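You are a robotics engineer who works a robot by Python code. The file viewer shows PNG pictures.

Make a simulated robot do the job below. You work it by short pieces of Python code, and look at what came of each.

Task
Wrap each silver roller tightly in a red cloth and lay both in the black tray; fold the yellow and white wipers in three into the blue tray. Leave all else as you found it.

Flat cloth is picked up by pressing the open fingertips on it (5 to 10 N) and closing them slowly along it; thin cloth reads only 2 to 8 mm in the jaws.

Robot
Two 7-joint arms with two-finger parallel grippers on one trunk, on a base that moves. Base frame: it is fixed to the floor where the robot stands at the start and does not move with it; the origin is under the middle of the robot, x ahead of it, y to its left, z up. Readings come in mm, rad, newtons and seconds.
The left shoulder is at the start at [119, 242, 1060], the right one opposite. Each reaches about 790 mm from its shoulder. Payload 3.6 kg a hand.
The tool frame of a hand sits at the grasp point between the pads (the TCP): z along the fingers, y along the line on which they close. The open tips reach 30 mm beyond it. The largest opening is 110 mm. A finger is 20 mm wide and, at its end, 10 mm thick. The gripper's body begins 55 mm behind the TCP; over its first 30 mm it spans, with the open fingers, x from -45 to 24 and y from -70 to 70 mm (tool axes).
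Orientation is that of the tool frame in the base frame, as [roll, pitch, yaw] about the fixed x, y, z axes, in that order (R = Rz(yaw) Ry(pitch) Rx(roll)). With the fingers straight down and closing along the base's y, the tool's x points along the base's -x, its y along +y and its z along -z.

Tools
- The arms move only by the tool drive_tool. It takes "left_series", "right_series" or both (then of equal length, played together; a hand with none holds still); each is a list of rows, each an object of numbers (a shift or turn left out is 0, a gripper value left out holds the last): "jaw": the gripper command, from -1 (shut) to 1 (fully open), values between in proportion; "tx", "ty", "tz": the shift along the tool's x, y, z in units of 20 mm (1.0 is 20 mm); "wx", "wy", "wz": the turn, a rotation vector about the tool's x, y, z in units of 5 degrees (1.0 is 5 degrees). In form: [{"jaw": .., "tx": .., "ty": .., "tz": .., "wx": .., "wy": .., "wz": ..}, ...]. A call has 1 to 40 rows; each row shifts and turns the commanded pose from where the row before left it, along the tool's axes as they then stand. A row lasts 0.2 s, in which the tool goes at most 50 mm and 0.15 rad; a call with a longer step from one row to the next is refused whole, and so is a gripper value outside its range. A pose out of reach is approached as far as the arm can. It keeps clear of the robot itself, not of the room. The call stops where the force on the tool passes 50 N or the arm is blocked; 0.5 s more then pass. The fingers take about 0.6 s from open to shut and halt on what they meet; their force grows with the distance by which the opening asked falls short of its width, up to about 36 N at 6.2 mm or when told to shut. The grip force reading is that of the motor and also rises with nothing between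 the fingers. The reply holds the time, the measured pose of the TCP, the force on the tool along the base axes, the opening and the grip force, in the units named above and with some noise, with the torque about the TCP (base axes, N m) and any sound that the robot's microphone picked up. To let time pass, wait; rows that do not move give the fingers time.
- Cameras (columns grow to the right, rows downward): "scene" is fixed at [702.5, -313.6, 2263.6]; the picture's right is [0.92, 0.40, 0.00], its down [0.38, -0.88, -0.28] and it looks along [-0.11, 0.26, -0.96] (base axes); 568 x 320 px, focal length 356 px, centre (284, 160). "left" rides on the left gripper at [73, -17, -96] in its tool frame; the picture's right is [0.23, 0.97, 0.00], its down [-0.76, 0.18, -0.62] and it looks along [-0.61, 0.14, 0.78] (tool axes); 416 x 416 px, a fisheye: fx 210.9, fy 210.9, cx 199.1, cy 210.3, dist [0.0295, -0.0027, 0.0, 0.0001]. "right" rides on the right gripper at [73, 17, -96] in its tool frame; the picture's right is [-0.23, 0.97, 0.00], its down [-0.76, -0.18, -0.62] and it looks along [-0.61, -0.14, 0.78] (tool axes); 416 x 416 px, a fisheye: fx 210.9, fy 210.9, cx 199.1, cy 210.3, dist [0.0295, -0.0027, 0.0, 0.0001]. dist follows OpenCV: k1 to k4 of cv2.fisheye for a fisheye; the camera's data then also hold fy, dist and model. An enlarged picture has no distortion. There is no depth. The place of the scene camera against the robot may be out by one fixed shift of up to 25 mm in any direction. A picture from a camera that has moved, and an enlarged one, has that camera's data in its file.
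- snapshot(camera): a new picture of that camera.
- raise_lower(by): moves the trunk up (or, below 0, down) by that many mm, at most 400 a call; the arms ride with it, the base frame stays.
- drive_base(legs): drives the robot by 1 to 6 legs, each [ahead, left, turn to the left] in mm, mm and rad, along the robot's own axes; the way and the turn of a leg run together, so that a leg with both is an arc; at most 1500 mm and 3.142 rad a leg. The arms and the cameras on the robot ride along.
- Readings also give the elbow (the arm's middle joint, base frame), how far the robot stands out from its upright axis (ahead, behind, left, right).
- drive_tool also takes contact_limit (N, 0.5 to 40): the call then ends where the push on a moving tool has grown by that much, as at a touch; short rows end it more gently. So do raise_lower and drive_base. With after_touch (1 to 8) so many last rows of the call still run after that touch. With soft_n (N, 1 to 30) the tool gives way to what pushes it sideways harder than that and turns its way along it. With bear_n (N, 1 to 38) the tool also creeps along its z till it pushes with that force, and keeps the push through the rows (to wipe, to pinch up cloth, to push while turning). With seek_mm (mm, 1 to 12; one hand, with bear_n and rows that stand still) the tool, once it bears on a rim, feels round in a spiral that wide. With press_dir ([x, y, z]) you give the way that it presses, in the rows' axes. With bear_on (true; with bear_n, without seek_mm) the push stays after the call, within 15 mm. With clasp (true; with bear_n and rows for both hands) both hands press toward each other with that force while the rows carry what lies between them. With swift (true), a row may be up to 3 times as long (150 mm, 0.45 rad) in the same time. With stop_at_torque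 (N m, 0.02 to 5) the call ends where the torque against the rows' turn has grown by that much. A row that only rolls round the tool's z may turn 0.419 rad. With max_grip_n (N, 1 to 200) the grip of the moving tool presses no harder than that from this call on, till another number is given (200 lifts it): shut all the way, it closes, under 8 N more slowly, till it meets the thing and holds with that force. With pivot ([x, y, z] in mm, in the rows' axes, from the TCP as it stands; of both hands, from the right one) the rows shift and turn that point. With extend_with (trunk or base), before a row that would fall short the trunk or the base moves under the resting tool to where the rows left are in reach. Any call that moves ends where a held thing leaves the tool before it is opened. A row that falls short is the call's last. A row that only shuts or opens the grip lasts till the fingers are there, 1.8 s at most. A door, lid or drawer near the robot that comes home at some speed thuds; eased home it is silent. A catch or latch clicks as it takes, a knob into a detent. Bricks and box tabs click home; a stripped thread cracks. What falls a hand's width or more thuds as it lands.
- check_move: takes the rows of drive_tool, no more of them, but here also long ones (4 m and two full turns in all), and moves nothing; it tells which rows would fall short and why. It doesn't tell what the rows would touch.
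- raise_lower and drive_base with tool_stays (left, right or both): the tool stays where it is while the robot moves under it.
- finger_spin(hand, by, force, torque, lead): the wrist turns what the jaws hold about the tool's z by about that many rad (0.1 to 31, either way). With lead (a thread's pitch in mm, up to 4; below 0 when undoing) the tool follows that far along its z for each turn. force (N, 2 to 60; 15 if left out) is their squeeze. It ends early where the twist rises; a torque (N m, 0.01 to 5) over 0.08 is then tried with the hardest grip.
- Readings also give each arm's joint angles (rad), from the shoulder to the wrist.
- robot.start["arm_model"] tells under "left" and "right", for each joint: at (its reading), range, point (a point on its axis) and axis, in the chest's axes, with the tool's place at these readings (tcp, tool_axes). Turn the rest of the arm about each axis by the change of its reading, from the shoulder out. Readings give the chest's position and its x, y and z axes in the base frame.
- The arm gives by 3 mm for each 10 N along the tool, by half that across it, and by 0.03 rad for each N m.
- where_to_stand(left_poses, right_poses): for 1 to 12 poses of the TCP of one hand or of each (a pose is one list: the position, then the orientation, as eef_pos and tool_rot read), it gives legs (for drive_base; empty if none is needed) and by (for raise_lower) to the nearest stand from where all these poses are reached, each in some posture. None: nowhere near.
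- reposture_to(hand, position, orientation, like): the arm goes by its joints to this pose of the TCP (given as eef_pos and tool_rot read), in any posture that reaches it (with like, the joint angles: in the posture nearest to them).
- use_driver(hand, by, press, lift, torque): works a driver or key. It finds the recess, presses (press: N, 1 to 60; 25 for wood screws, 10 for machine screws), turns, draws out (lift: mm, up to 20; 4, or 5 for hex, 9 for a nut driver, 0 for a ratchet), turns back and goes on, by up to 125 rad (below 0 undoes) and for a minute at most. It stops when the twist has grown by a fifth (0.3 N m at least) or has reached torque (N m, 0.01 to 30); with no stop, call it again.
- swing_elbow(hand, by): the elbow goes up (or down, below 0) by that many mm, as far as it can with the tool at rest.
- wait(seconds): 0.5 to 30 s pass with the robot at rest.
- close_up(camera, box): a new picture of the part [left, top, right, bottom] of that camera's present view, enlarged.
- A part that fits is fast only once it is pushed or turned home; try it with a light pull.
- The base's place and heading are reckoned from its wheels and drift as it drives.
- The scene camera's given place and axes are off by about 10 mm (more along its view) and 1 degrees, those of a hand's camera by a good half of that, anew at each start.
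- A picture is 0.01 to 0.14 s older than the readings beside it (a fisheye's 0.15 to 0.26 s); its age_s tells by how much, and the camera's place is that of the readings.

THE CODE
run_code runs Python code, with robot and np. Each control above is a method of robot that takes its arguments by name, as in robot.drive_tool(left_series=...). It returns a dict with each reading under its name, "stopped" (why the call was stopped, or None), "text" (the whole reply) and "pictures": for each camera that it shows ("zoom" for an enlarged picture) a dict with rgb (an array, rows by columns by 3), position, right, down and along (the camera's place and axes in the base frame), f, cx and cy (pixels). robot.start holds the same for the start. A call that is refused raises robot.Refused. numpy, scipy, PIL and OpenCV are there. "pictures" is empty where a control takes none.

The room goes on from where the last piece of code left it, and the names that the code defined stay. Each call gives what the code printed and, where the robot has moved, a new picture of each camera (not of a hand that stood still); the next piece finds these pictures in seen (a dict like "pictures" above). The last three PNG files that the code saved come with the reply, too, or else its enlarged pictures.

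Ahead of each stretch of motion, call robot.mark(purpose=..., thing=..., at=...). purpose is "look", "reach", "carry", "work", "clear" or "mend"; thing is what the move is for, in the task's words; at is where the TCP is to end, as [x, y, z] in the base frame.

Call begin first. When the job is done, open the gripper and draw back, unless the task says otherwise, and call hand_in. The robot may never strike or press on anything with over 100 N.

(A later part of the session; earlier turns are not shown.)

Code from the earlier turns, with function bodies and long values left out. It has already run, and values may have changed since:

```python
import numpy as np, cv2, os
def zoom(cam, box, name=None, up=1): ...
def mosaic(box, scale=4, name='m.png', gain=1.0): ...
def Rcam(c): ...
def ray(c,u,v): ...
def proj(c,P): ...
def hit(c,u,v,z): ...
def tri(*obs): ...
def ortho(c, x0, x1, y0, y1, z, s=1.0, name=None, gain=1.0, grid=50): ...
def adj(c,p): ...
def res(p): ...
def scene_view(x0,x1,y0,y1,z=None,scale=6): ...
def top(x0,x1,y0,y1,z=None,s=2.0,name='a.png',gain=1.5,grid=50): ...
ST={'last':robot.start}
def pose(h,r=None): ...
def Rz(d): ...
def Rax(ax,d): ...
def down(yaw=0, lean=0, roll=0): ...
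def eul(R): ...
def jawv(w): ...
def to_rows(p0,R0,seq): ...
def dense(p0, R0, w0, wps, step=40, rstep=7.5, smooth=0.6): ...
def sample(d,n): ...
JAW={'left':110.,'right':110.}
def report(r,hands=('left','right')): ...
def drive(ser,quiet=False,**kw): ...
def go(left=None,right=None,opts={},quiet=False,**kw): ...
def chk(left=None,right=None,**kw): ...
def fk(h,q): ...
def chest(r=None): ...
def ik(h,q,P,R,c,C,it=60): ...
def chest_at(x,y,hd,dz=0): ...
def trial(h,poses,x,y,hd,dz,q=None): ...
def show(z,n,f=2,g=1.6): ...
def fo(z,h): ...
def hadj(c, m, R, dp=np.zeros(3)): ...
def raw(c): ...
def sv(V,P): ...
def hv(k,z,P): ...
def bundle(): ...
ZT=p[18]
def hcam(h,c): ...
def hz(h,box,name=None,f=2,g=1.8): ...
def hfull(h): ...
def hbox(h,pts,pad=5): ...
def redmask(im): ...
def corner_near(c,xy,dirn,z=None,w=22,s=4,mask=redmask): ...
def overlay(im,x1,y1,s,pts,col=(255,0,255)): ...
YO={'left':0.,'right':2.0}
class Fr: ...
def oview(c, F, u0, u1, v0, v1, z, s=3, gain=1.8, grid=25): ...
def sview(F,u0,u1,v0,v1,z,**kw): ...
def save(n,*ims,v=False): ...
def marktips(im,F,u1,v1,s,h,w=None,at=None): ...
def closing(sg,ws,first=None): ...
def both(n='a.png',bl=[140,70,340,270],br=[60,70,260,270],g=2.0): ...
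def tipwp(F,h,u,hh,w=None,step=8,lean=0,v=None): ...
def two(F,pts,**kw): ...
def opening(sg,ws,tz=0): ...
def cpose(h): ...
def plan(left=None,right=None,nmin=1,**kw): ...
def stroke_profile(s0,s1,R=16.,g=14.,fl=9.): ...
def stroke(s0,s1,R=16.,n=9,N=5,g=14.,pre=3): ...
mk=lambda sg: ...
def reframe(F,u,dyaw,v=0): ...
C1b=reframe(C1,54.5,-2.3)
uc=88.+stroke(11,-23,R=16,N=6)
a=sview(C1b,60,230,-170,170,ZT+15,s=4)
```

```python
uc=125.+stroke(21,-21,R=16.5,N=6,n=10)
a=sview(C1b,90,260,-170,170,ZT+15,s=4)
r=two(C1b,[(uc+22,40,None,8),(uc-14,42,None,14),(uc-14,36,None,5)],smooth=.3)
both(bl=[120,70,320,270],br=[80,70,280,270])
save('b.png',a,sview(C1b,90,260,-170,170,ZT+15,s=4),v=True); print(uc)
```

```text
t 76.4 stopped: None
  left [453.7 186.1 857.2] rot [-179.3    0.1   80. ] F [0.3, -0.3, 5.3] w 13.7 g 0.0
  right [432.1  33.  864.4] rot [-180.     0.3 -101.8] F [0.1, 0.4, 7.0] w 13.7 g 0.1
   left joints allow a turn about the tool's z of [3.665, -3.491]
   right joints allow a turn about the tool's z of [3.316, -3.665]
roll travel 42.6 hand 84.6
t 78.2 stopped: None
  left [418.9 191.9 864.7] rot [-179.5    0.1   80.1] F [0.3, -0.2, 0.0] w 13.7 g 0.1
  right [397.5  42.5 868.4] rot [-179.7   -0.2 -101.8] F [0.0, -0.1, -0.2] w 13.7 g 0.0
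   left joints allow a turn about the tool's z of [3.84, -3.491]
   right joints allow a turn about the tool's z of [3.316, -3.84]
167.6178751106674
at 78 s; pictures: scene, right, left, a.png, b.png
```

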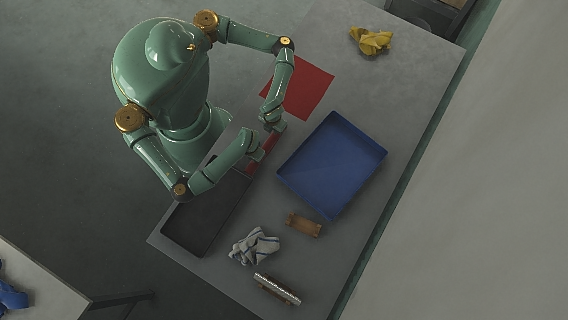

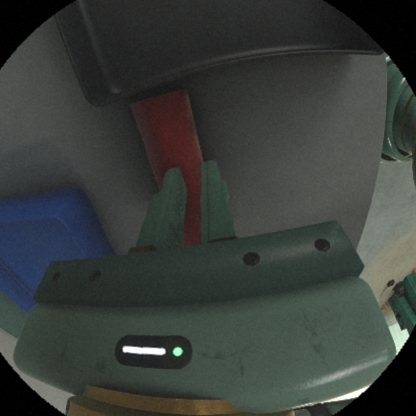

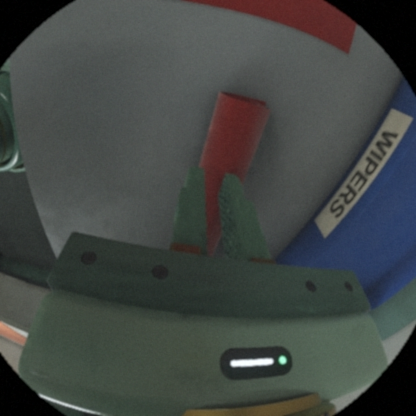

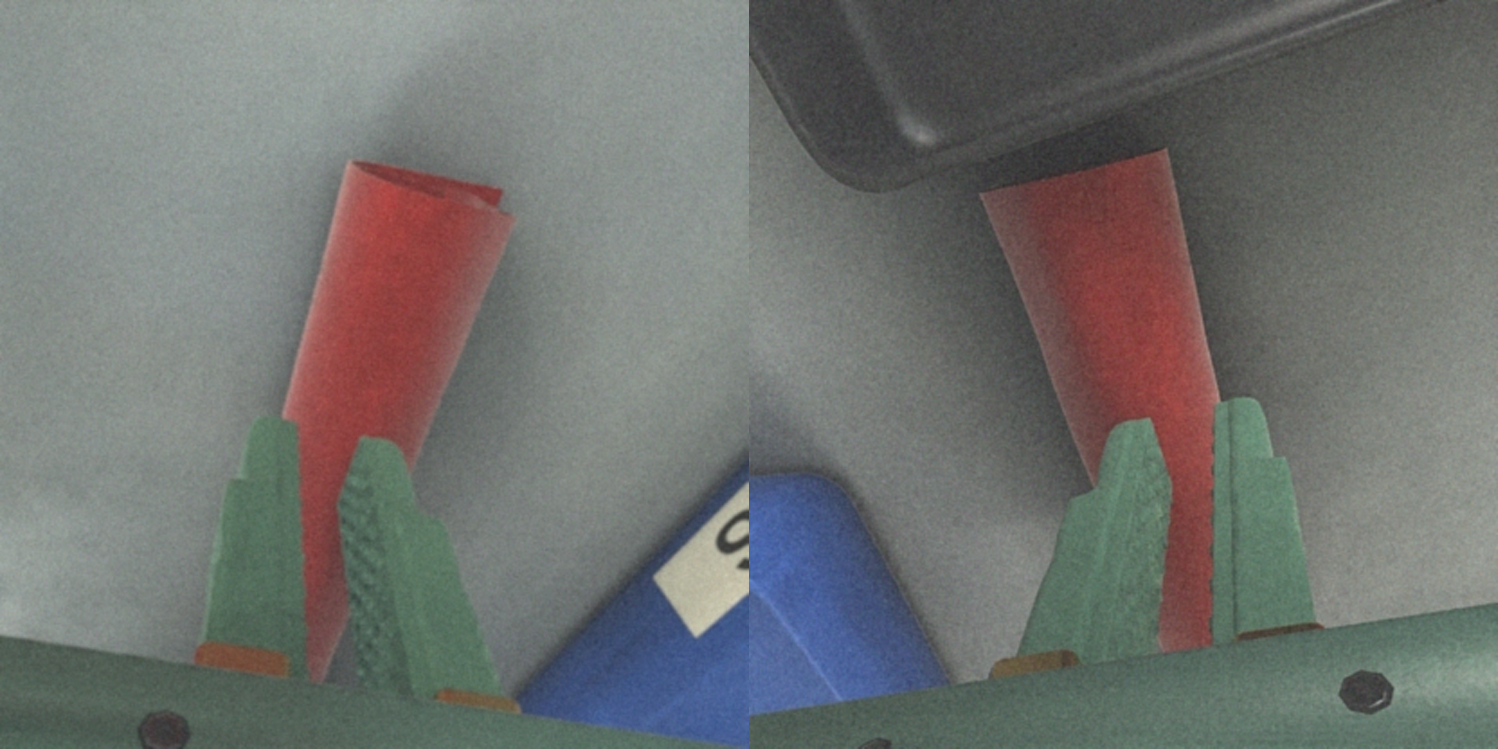

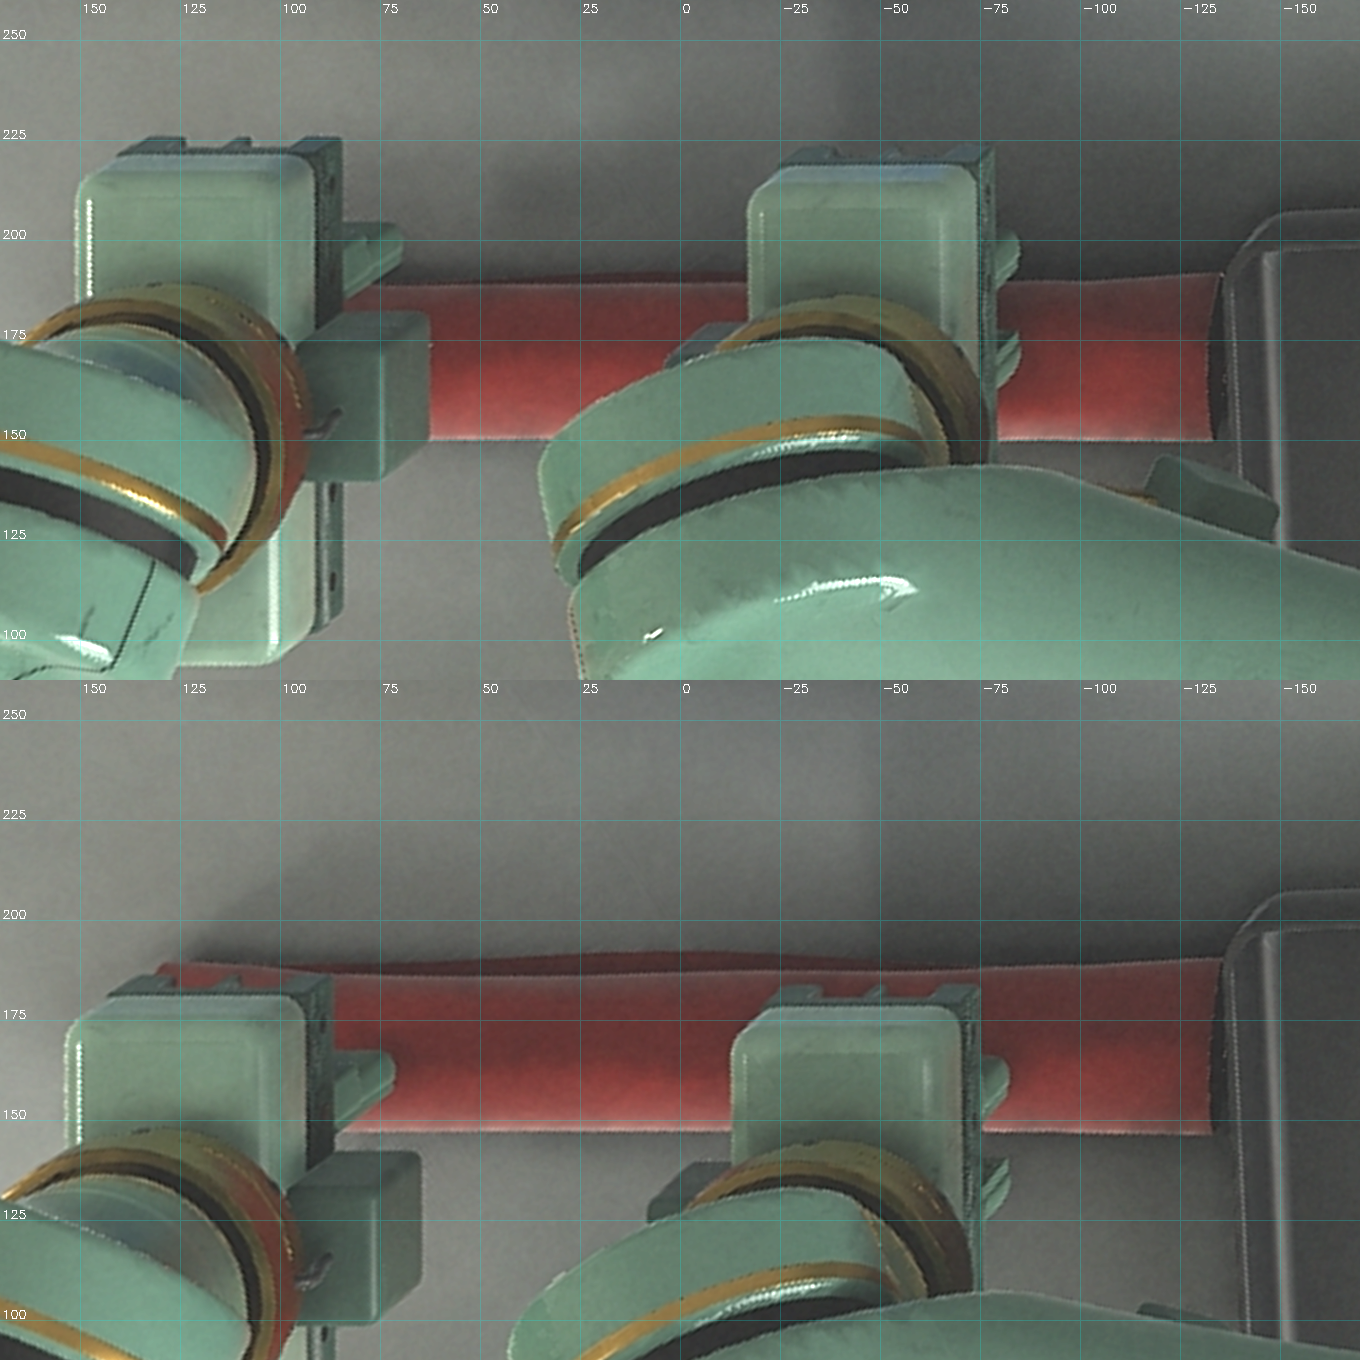

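```python
uc=163.5+stroke(10,-9,R=16.5,N=6,n=5)
print(uc)
robot.mark(purpose='reach',thing='wrapped roller',at=list(C1b(uc+6,-3,838)))
L=[tipwp(C1b,'left',uc+9,50,14,12),tipwp(C1b,'left',uc,95,14,35,0,190),tipwp(C1b,'left',uc-10,130,14,35,0,260)]
Rr=[tipwp(C1b,'right',uc+9,48,14,8),tipwp(C1b,'right',uc+5,56,35,20,0,-40),tipwp(C1b,'right',uc+1,50,56,20,0,0)]
r=go(left=L,right=Rr)
save('b.png',sview(C1b,110,260,-170,170,ZT+15,s=4))
a=oview(hz('right',[80,10,300,260]),C1b,130,240,-150,60,ZT+17,4,2.2,10); marktips(a,C1b,240,60,4,'right'); save('a.png',a)
```

```text
t 80.2 stopped: None
  left [456.6 185.7 857.7] rot [-179.4    0.1   80.1] F [0.0, -0.4, 6.6] w 13.7 g 0.4
  right [434.9  35.  864.1] rot [-179.8    0.  -101.8] F [-1.4, 0.1, 7.6] w 13.9 g 0.3
   left joints allow a turn about the tool's z of [3.665, -3.491]
   right joints allow a turn about the tool's z of [3.316, -3.665]
roll travel 19.5 hand 38.5
182.9581423231139
t 82.3 stopped: None
  left [470.4 373.  959.4] rot [-179.3   -0.2   80. ] F [0.3, -0.3, -0.1] w 13.7 g 0.0
  right [440.7 110.5 882.6] rot [-180.    -0.1 -101.7] F [-0.1, 0.2, -0.3] w 55.4 g 0.0
   left joints allow a turn about the tool's z of [3.491, -3.491]
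   right joints allow a turn about the tool's z of [3.316, -3.84]
at 82 s; pictures: scene, right, left, b.png, a.png
```

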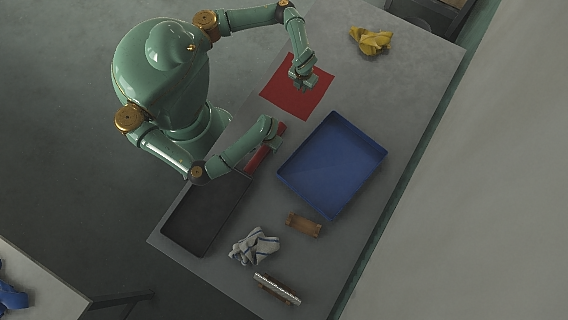

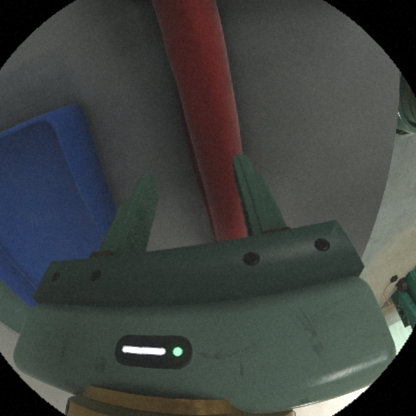

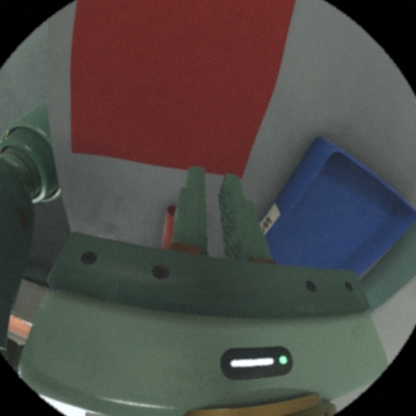

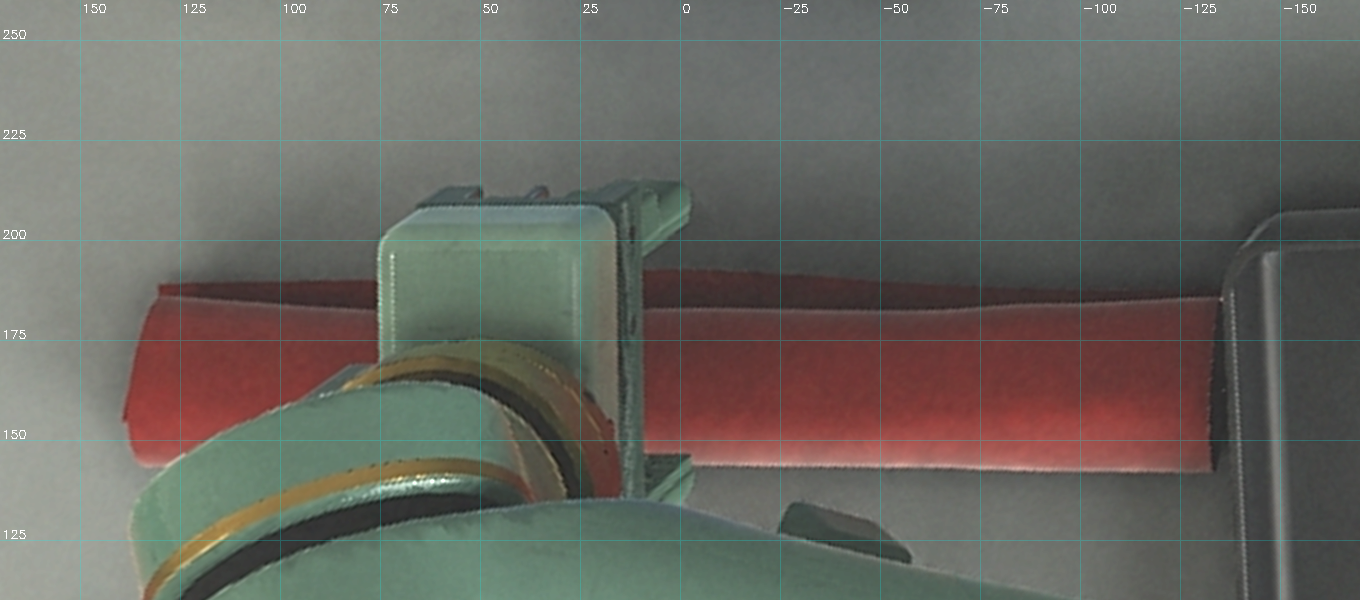

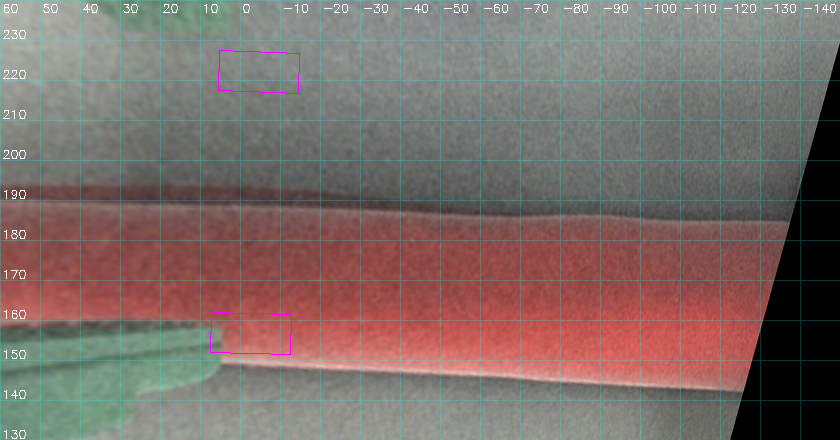

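```python
def stroke1(h,s0,s1,R=16.5,n=9,N=7,g=14.,pre=3):
    d=1 if s1<s0 else -1; sg=1 if h=='left' else -1
    xc,xh,dip=stroke_profile(d*s0,d*s1,R,g)
    e=np.linspace(0,1,n+1); e=0.5*e+0.5*(1-np.cos(np.pi*e))/2
    X=xh[-1]*e; D=np.interp(X,xh,dip)
    r=drive({h+'_series':[dict()]*pre+[dict(ty=d*sg*float(X[i+1]-X[i])/20,tz=float(D[i+1]-D[i])/20) for i in range(n)]+[dict()]},bear_n=N)
    print('roll travel',round(d*xc[-1],1),'hand',round(xh[-1],1)); return d*xc[-1]
robot.mark(purpose='work',thing='wrapped roller',at=list(C1b(225,-3,866)))
uc=160.5
r=go(right=[tipwp(C1b,'right',uc-15,44,14,12,0,0),tipwp(C1b,'right',uc-15,35,14,6,0,0)],smooth=.3,quiet=True)
uc+=stroke1('right',15,-21.5); print(uc)
a=sview(C1b,110,280,-170,170,ZT+15,s=4)
robot.mark(purpose='reach',thing='wrapped roller',at=list(C1b(uc+6,-3,838)))
r=go(right=[tipwp(C1b,'right',uc+21.5,40,14,4,0,0),tipwp(C1b,'right',uc+8,47,40,9,0,0),tipwp(C1b,'right',uc+1,44,58,9,0,0)],smooth=.3)
save('b.png',a,sview(C1b,110,280,-170,170,ZT+15,s=4),v=True)
a=oview(hz('right',[80,10,300,260]),C1b,130,250,-150,60,ZT+17,4,2.2,10); marktips(a,C1b,250,60,4,'right'); save('a.png',a)
```

```text
t 86.5 stopped: None
  right [474.7 103.4 864. ] rot [ 179.9    0.  -102. ] F [0.8, 1.1, 7.3] w 13.7 g 0.0
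   right joints allow a turn about the tool's z of [3.316, -3.665]
roll travel 37.1 hand 73.6
197.56827016755219
t 88.2 stopped: None
  right [455.5 107.5 876.4] rot [-179.9   -0.2 -102. ] F [0.0, 0.0, -0.3] w 58.2 g 0.0
   right joints allow a turn about the tool's z of [3.316, -3.665]
at 88 s; pictures: scene, right, b.png, a.png
```

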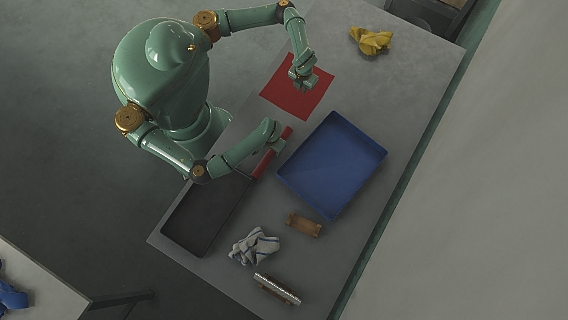

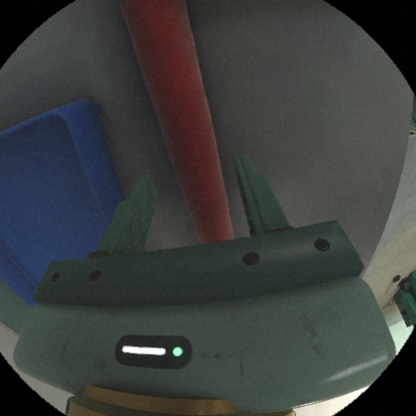

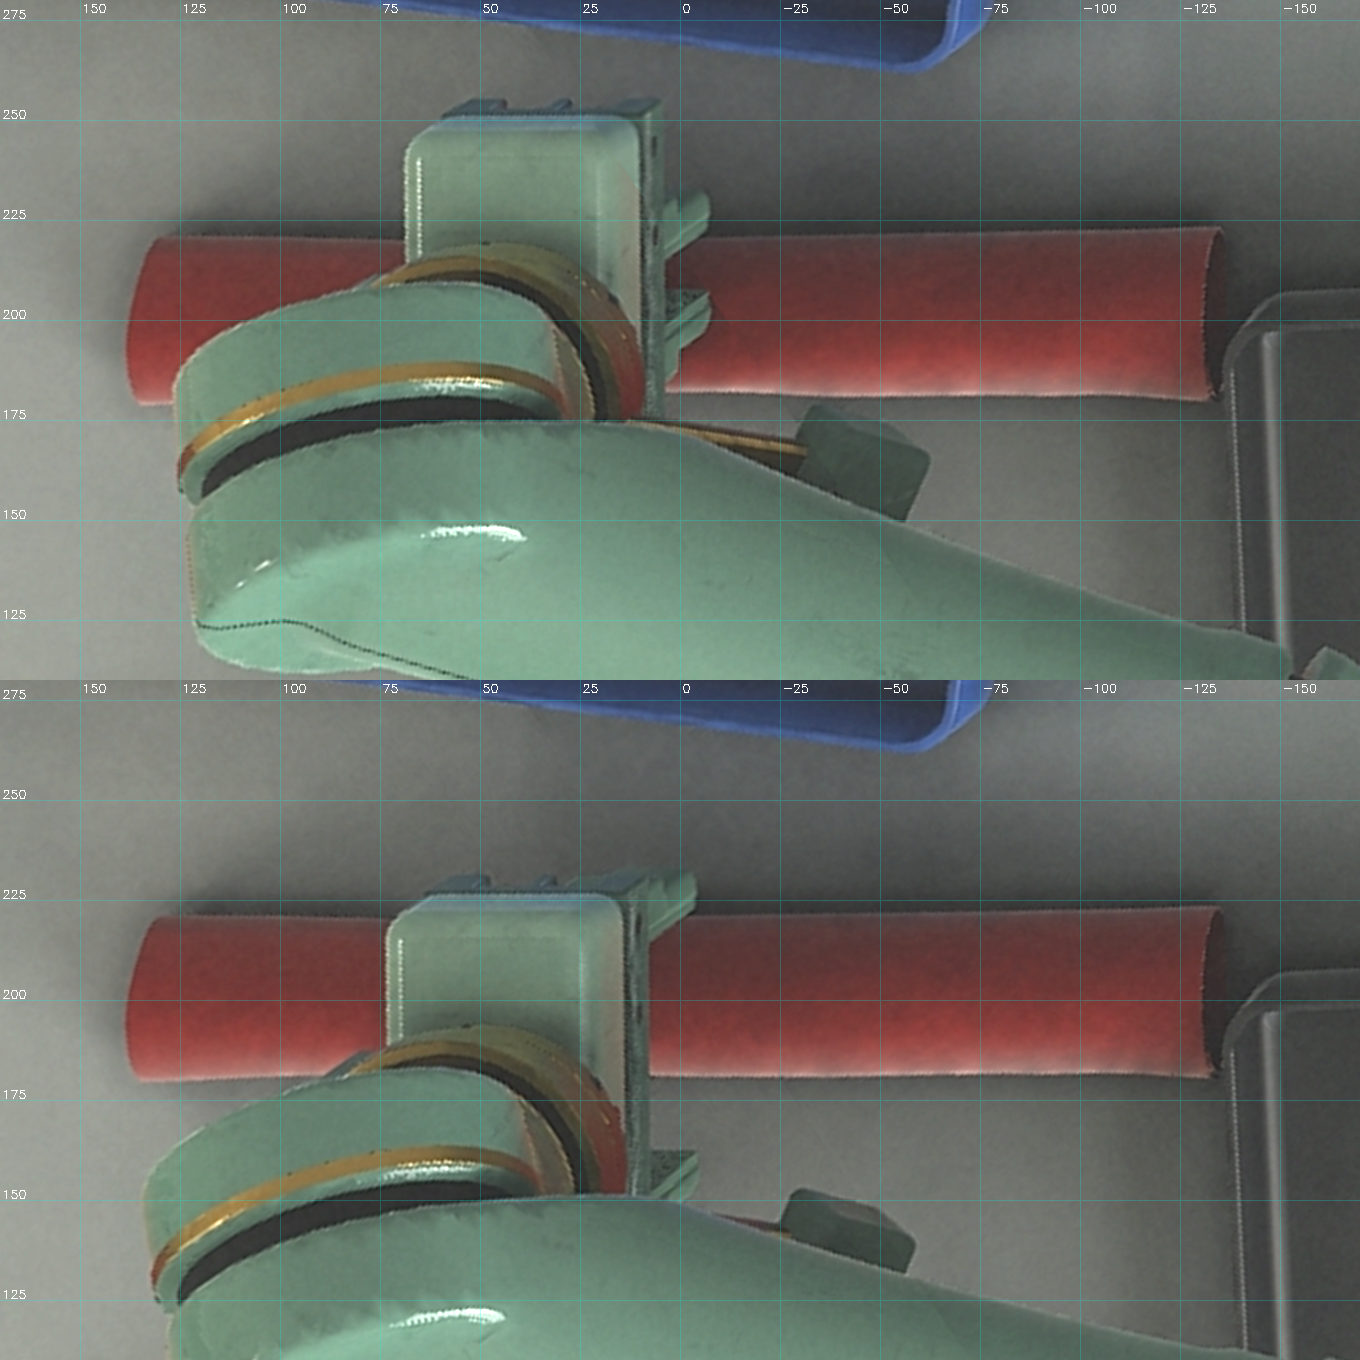

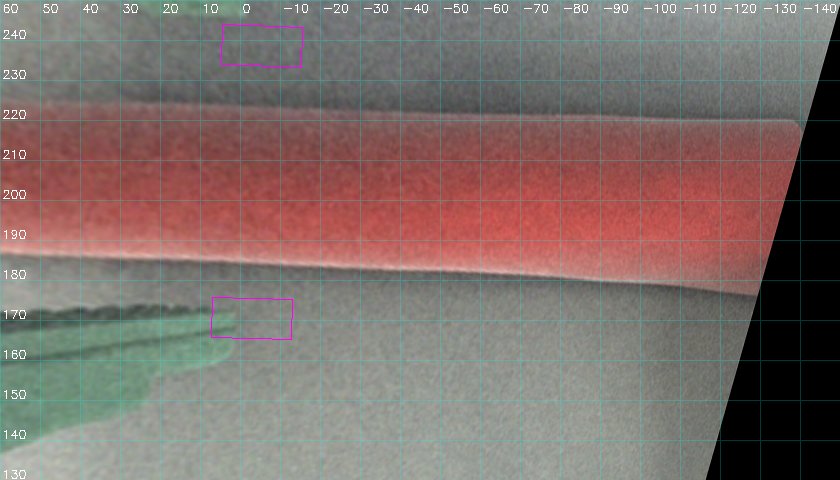

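```python
r=go(right=[tipwp(C1b,'right',197,6.5,None,14,0,0)],quiet=True)
r=drive({'right_series':[dict(jaw=jawv(46)),dict(jaw=jawv(38)),dict(jaw=-1),dict()]})
TF=Fr([0,0],-7)
save('a.png',sview(TF,180,480,-400,100,ZT+35,s=2.6,gain=2.5))
hz('right',[80,10,300,260],'b.png')
```

```text
t 90.6 stopped: None
  right [453.2 109.5 839.8] rot [ 180.     0.2 -102. ] F [0.5, 0.3, -0.2] w 29.6 g 35.8
   left_mean force [0.27, -0.17, 0.02]
   right_mean force [0.26, 0.05, -0.09]
   right joints allow a turn about the tool's z of [3.316, -3.665]
at 91 s; pictures: scene, right, a.png, b.png
```

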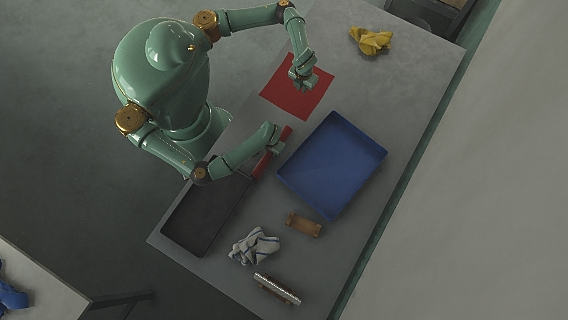

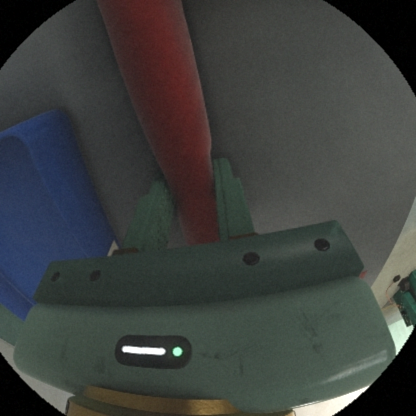

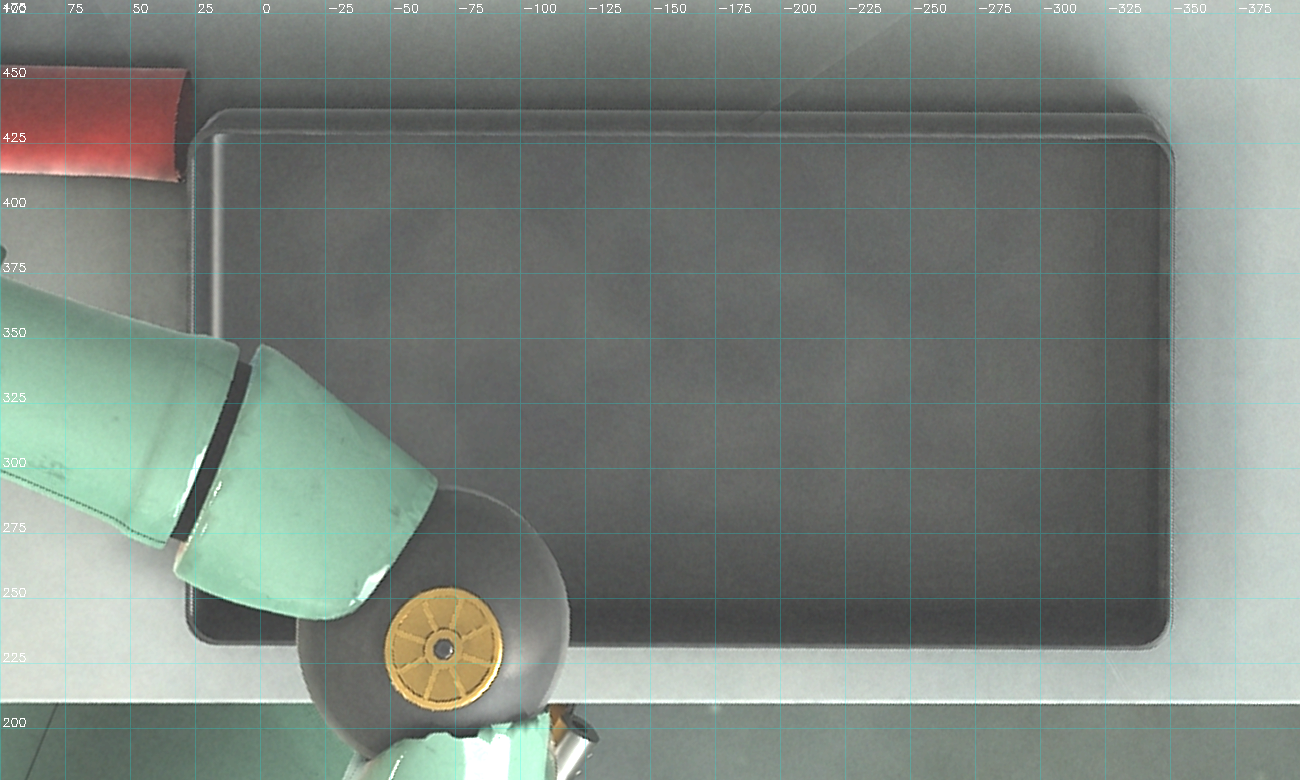

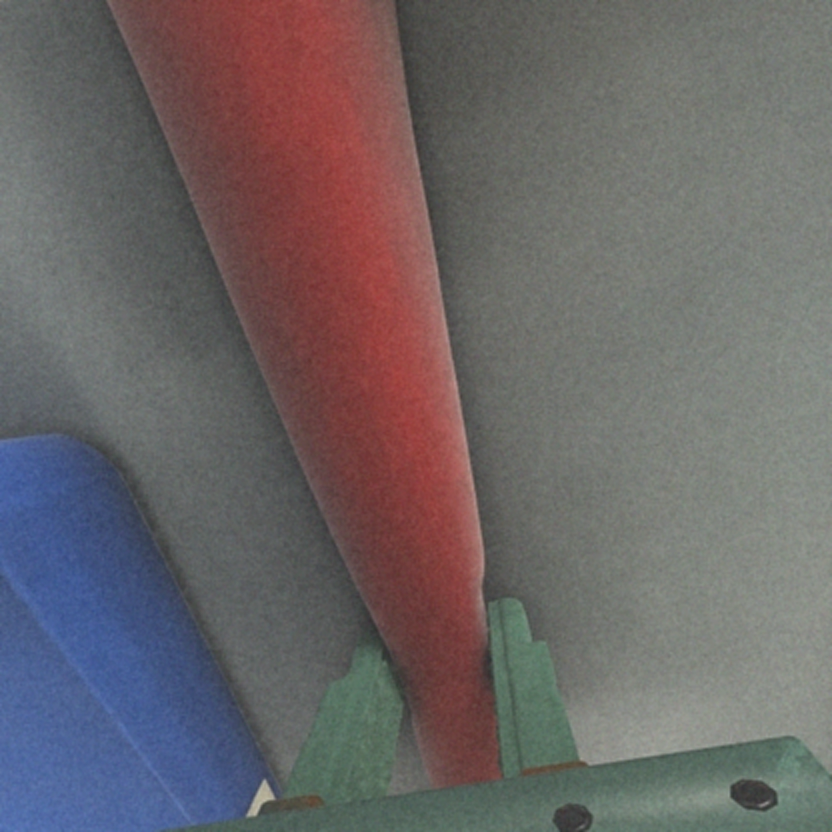

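```python
RT=down(-7+90-YO['right'])
robot.mark(purpose='carry',thing='wrapped roller',at=list(TF(375,-162,843)))
P,R=pose('right')
Rr=[(P+[0,0,30],R,None,12),(P+[-8,-5,72],R,None,25),(TF(378,-150,912),RT,None,40),(TF(375,-162,880),RT,None,25),(TF(375,-162,856),RT,None,14)]
c=chk(right=Rr)
if 'every row' in c['text']:
    r=go(right=Rr)
    save('a.png',sview(TF,200,460,-370,50,ZT+35,s=3,gain=2.3)); hz('right',[80,0,300,260],'b.png',g=2.4)
```

```text
16 rows: every row is in reach
t 94.3 stopped: None
  right [ 353.  -207.   855.5] rot [-179.9   -0.1  -98.9] F [-0.1, 0.0, -3.5] w 29.6 g 36.1
   right joints allow a turn about the tool's z of [3.142, -3.316]
at 94 s; pictures: scene, right, a.png, b.png
```

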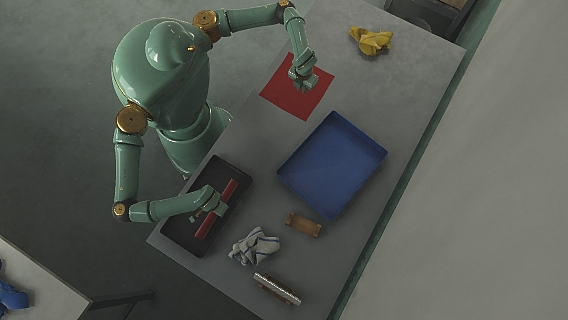

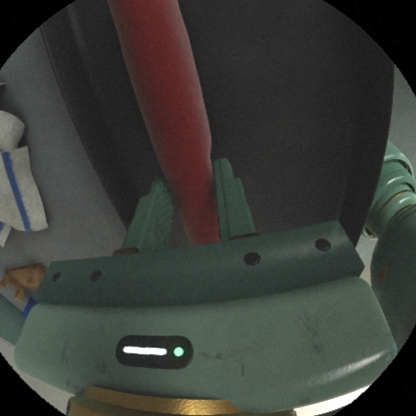

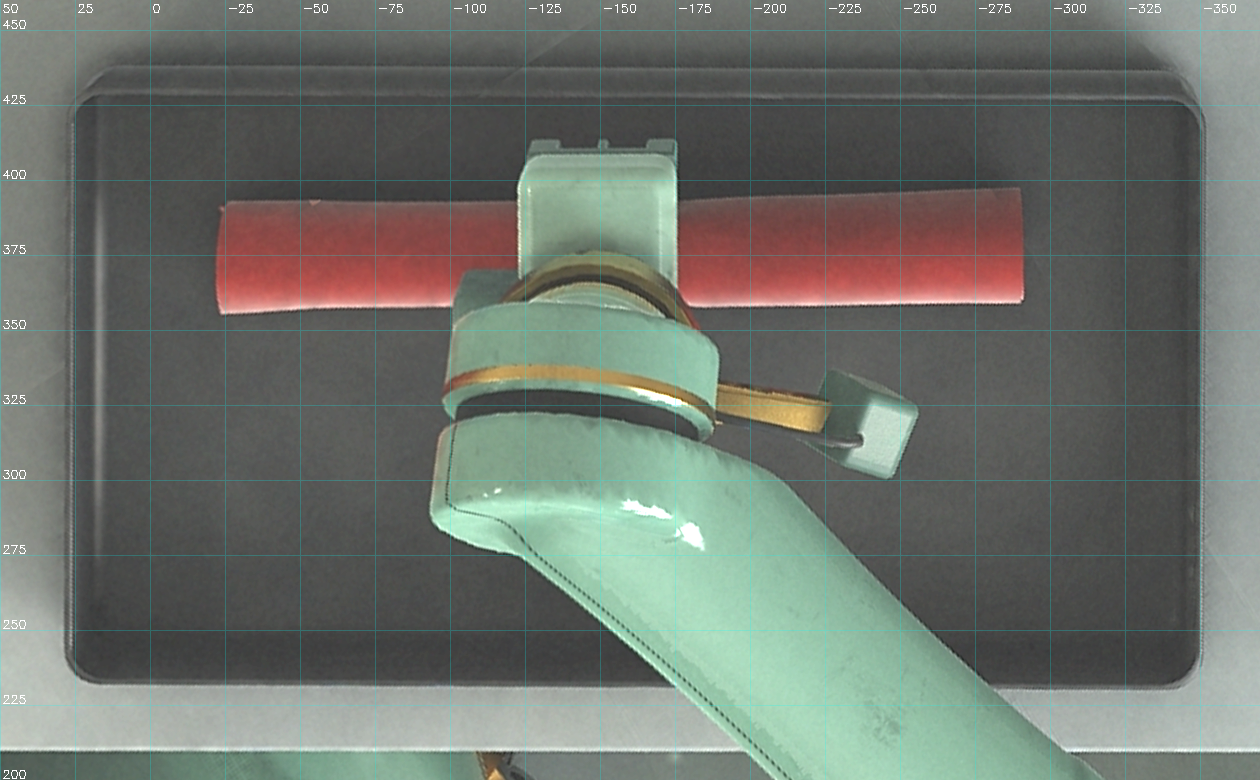

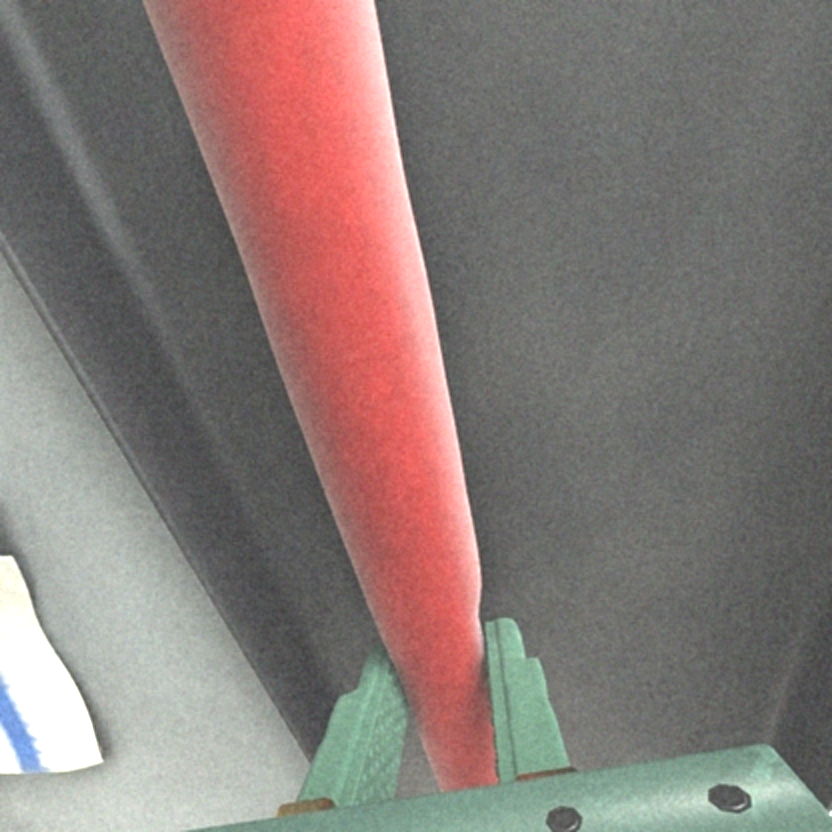

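```python
r=go(right=[(TF(367,-162,836),RT,None,2.5)],opts=dict(contact_limit=3.5))
print(r['right_ft_torque'])
```

```text
t 96.3 stopped: stopped in row 8 (right hand): the force on the tool changed by as much as was asked; the commanded pose now lies on the row's line, as far along as the tool got
  right [ 347.6 -205.8  844.9] rot [-179.9   -0.2  -98.9] F [0.3, -0.2, -2.8] w 29.6 g 36.1
   right joints allow a turn about the tool's z of [3.142, -3.316]
   stopped in row 8 (right hand) the force on the tool changed by as much as was asked; the commanded pose now lies on the row's line, as far along as the tool got
[-0.01, 0.0, -0.02]
at 96 s; pictures: scene, right
```

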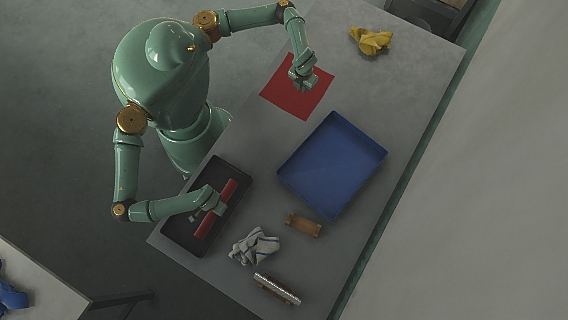

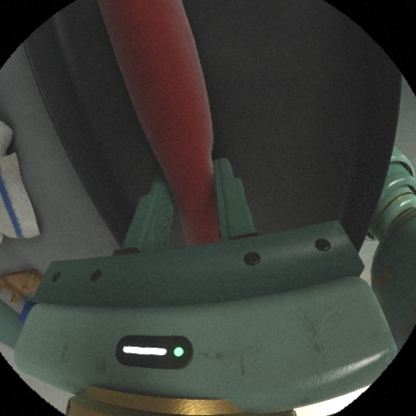

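```python
r=drive({'right_series':[dict(tz=.04),dict(tz=.03),dict()]})
robot.mark(purpose='clear',thing='wrapped roller',at=list(TF(400,-200,960)))
JAW['right']=30.
r=drive({'right_series':[dict(jaw=jawv(34)),dict(jaw=jawv(42)),dict(jaw=jawv(54)),dict()]},quiet=True)
P,R=pose('right')
r=go(right=[(P+[0,0,50],R,None,18),(TF(430,-160,955),down(35),None,35),(TF(490,-140,960),down(-10),None,35)])
save('a.png',sview(TF,200,460,-370,50,ZT+18,s=3.5,gain=2.3))
```

```text
t 96.9 stopped: None
  right [ 347.6 -205.7  844.6] rot [-179.9   -0.2  -98.9] F [0.7, -0.6, 0.1] w 29.6 g 35.8
   right joints allow a turn about the tool's z of [3.142, -3.316]
t 102.0 stopped: None
  right [ 469.4 -199.5  959.7] rot [179.9  -0.3 169.7] F [-0.3, 0.0, -0.3] w 53.5 g 0.0
   right joints allow a turn about the tool's z of [2.094, -4.712]
at 102 s; pictures: scene, right, a.png
```

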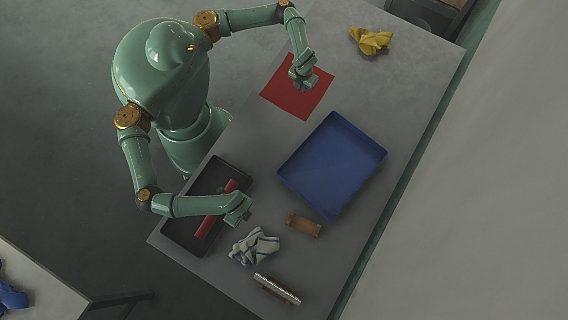

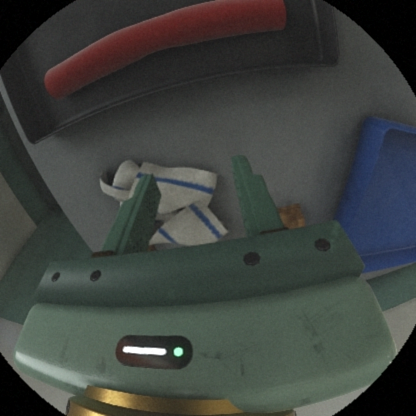

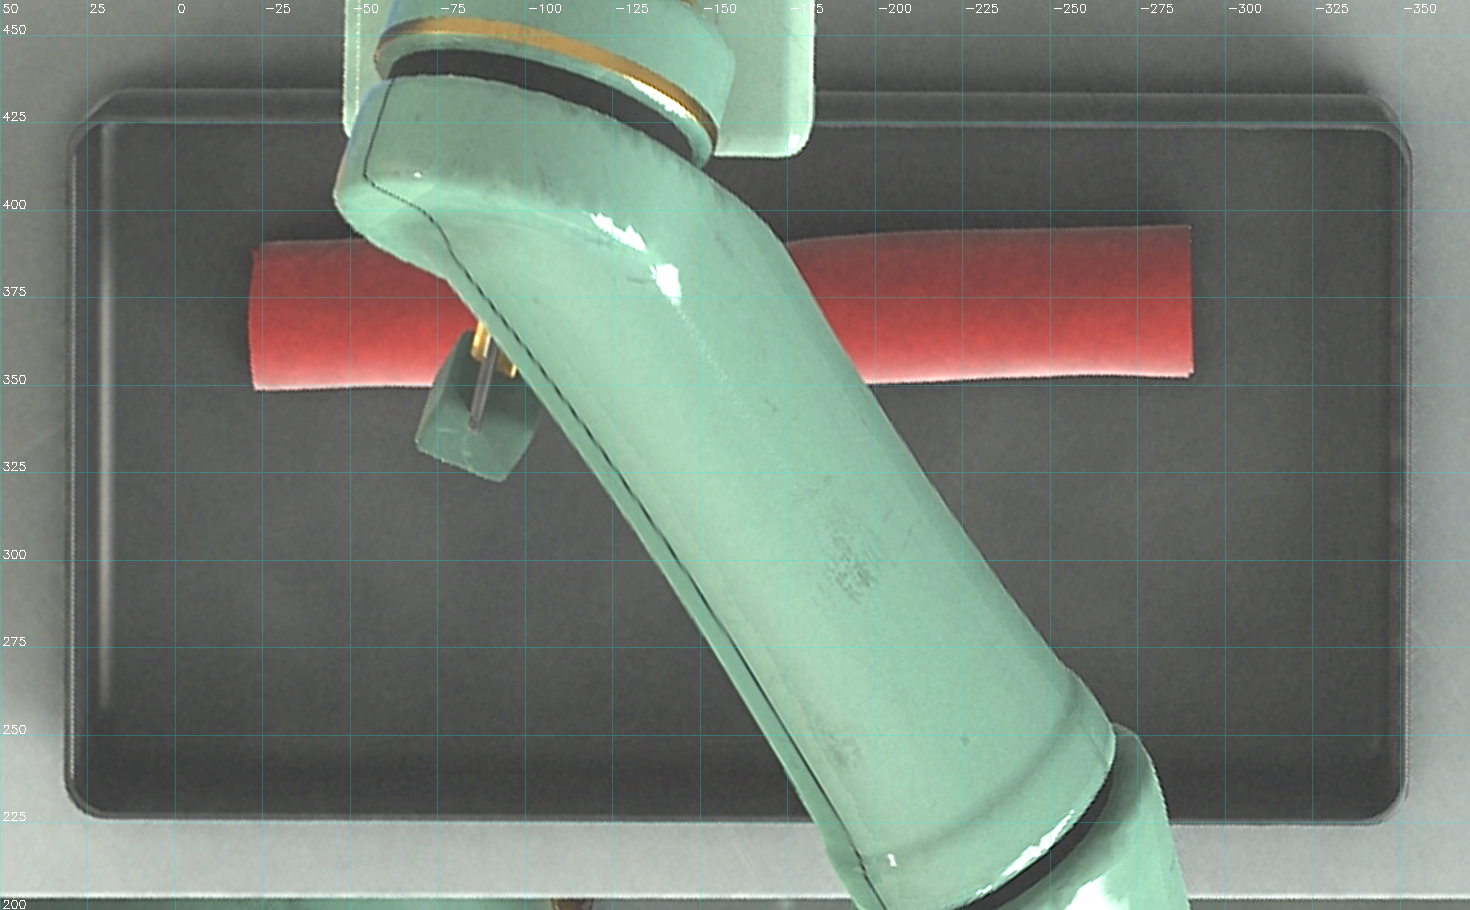

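```python
W_a=hz('right',[90,140,250,260],'a.png')
def leg_to(x,y,hd):
    x0,y0,h0=ST['last']['robot x, y, heading']; dh=np.radians(hd)-h0
    d=Rz(-np.degrees(h0+dh/2))[:2,:2]@np.array([x-x0,y-y0])
    k=1 if abs(dh)<1e-6 else (dh/2)/np.sin(dh/2)
    return [float(d[0]*k),float(d[1]*k),float(dh)]
robot.mark(purpose='reach',thing='silver roller',at=[696,-378,854])
lg=leg_to(-5,-30,2); print(lg)
r=report(robot.drive_base(legs=[lg])); print(r['robot x, y, heading'])
Rr=[([690,-378,930],down(-7),58,30)]
c=chk(right=Rr+[([697,-378,854],down(-7),58)])
if 'every row' in c['text']: r=go(right=Rr)
```

```text
[118.31647873630622, -216.03224340353646, 0.15590658503988658]
t 104.7 stopped: None
  left [543.4 244.7 959.1] rot [-179.3   -0.3   89. ] F [0.4, -0.1, 0.0] w 13.7 g 0.1
  right [ 631.7 -320.5  959.5] rot [180.   -0.2 178.9] F [-0.1, -0.3, -0.5] w 53.5 g 0.1
[-5.9, -25.4, 0.037]
5 rows: every row is in reach
t 105.7 stopped: None
  right [ 690.  -377.6  929.9] rot [180.   -0.1 173.3] F [-0.1, 0.1, -0.5] w 56.7 g 0.1
   right joints allow a turn about the tool's z of [2.094, -4.189]
at 106 s; pictures: scene, right, left, a.png
```

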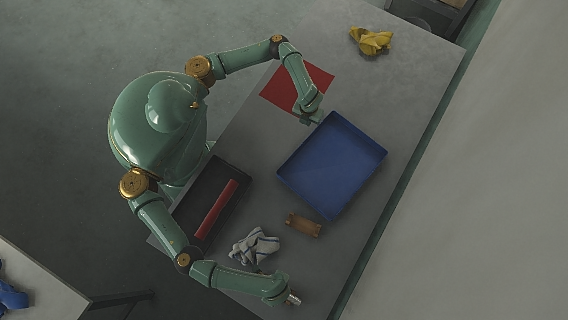

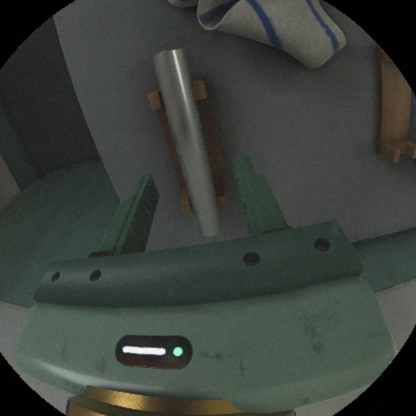

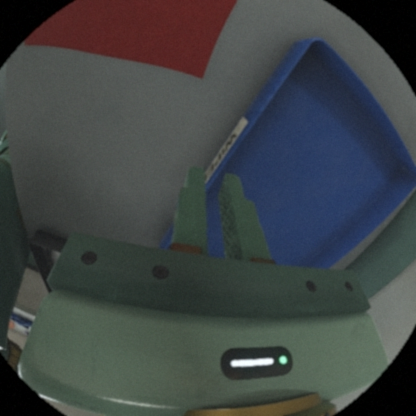

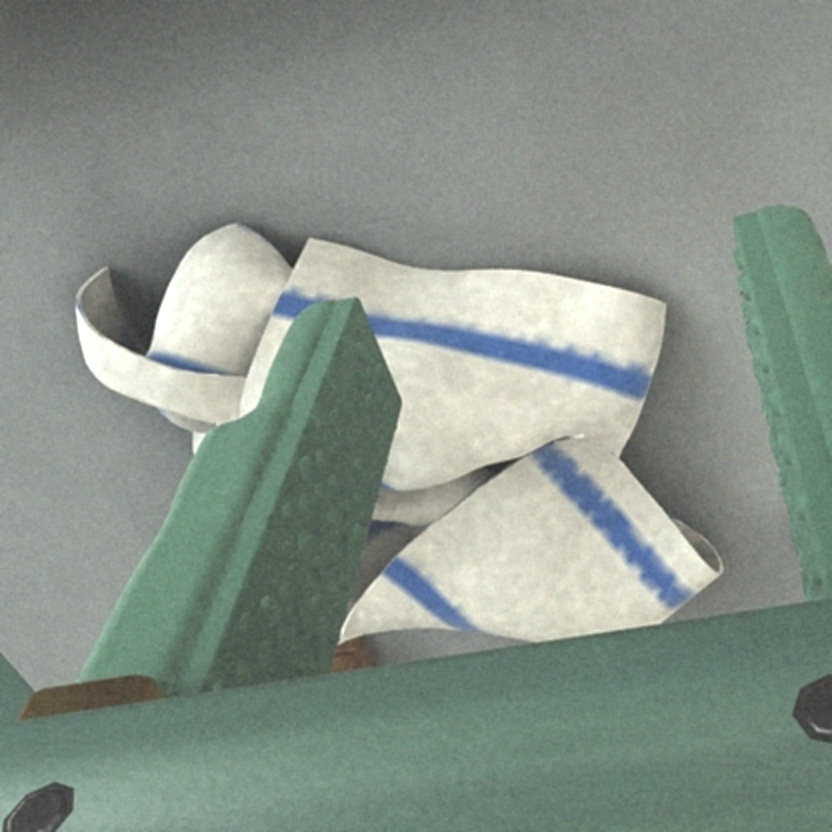

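```python
ortho(hz('right',[130,30,270,250]),580,820,-440,-320,834,4,'a.png',2.0,10)
save('b.png',sview(TF,320,420,-320,10,ZT+18,s=4.5,gain=2.3,grid=10))
W_b=hz('right',[150,0,360,90],'c.png')
```

```text
at 106 s; pictures: a.png, b.png, c.png
```

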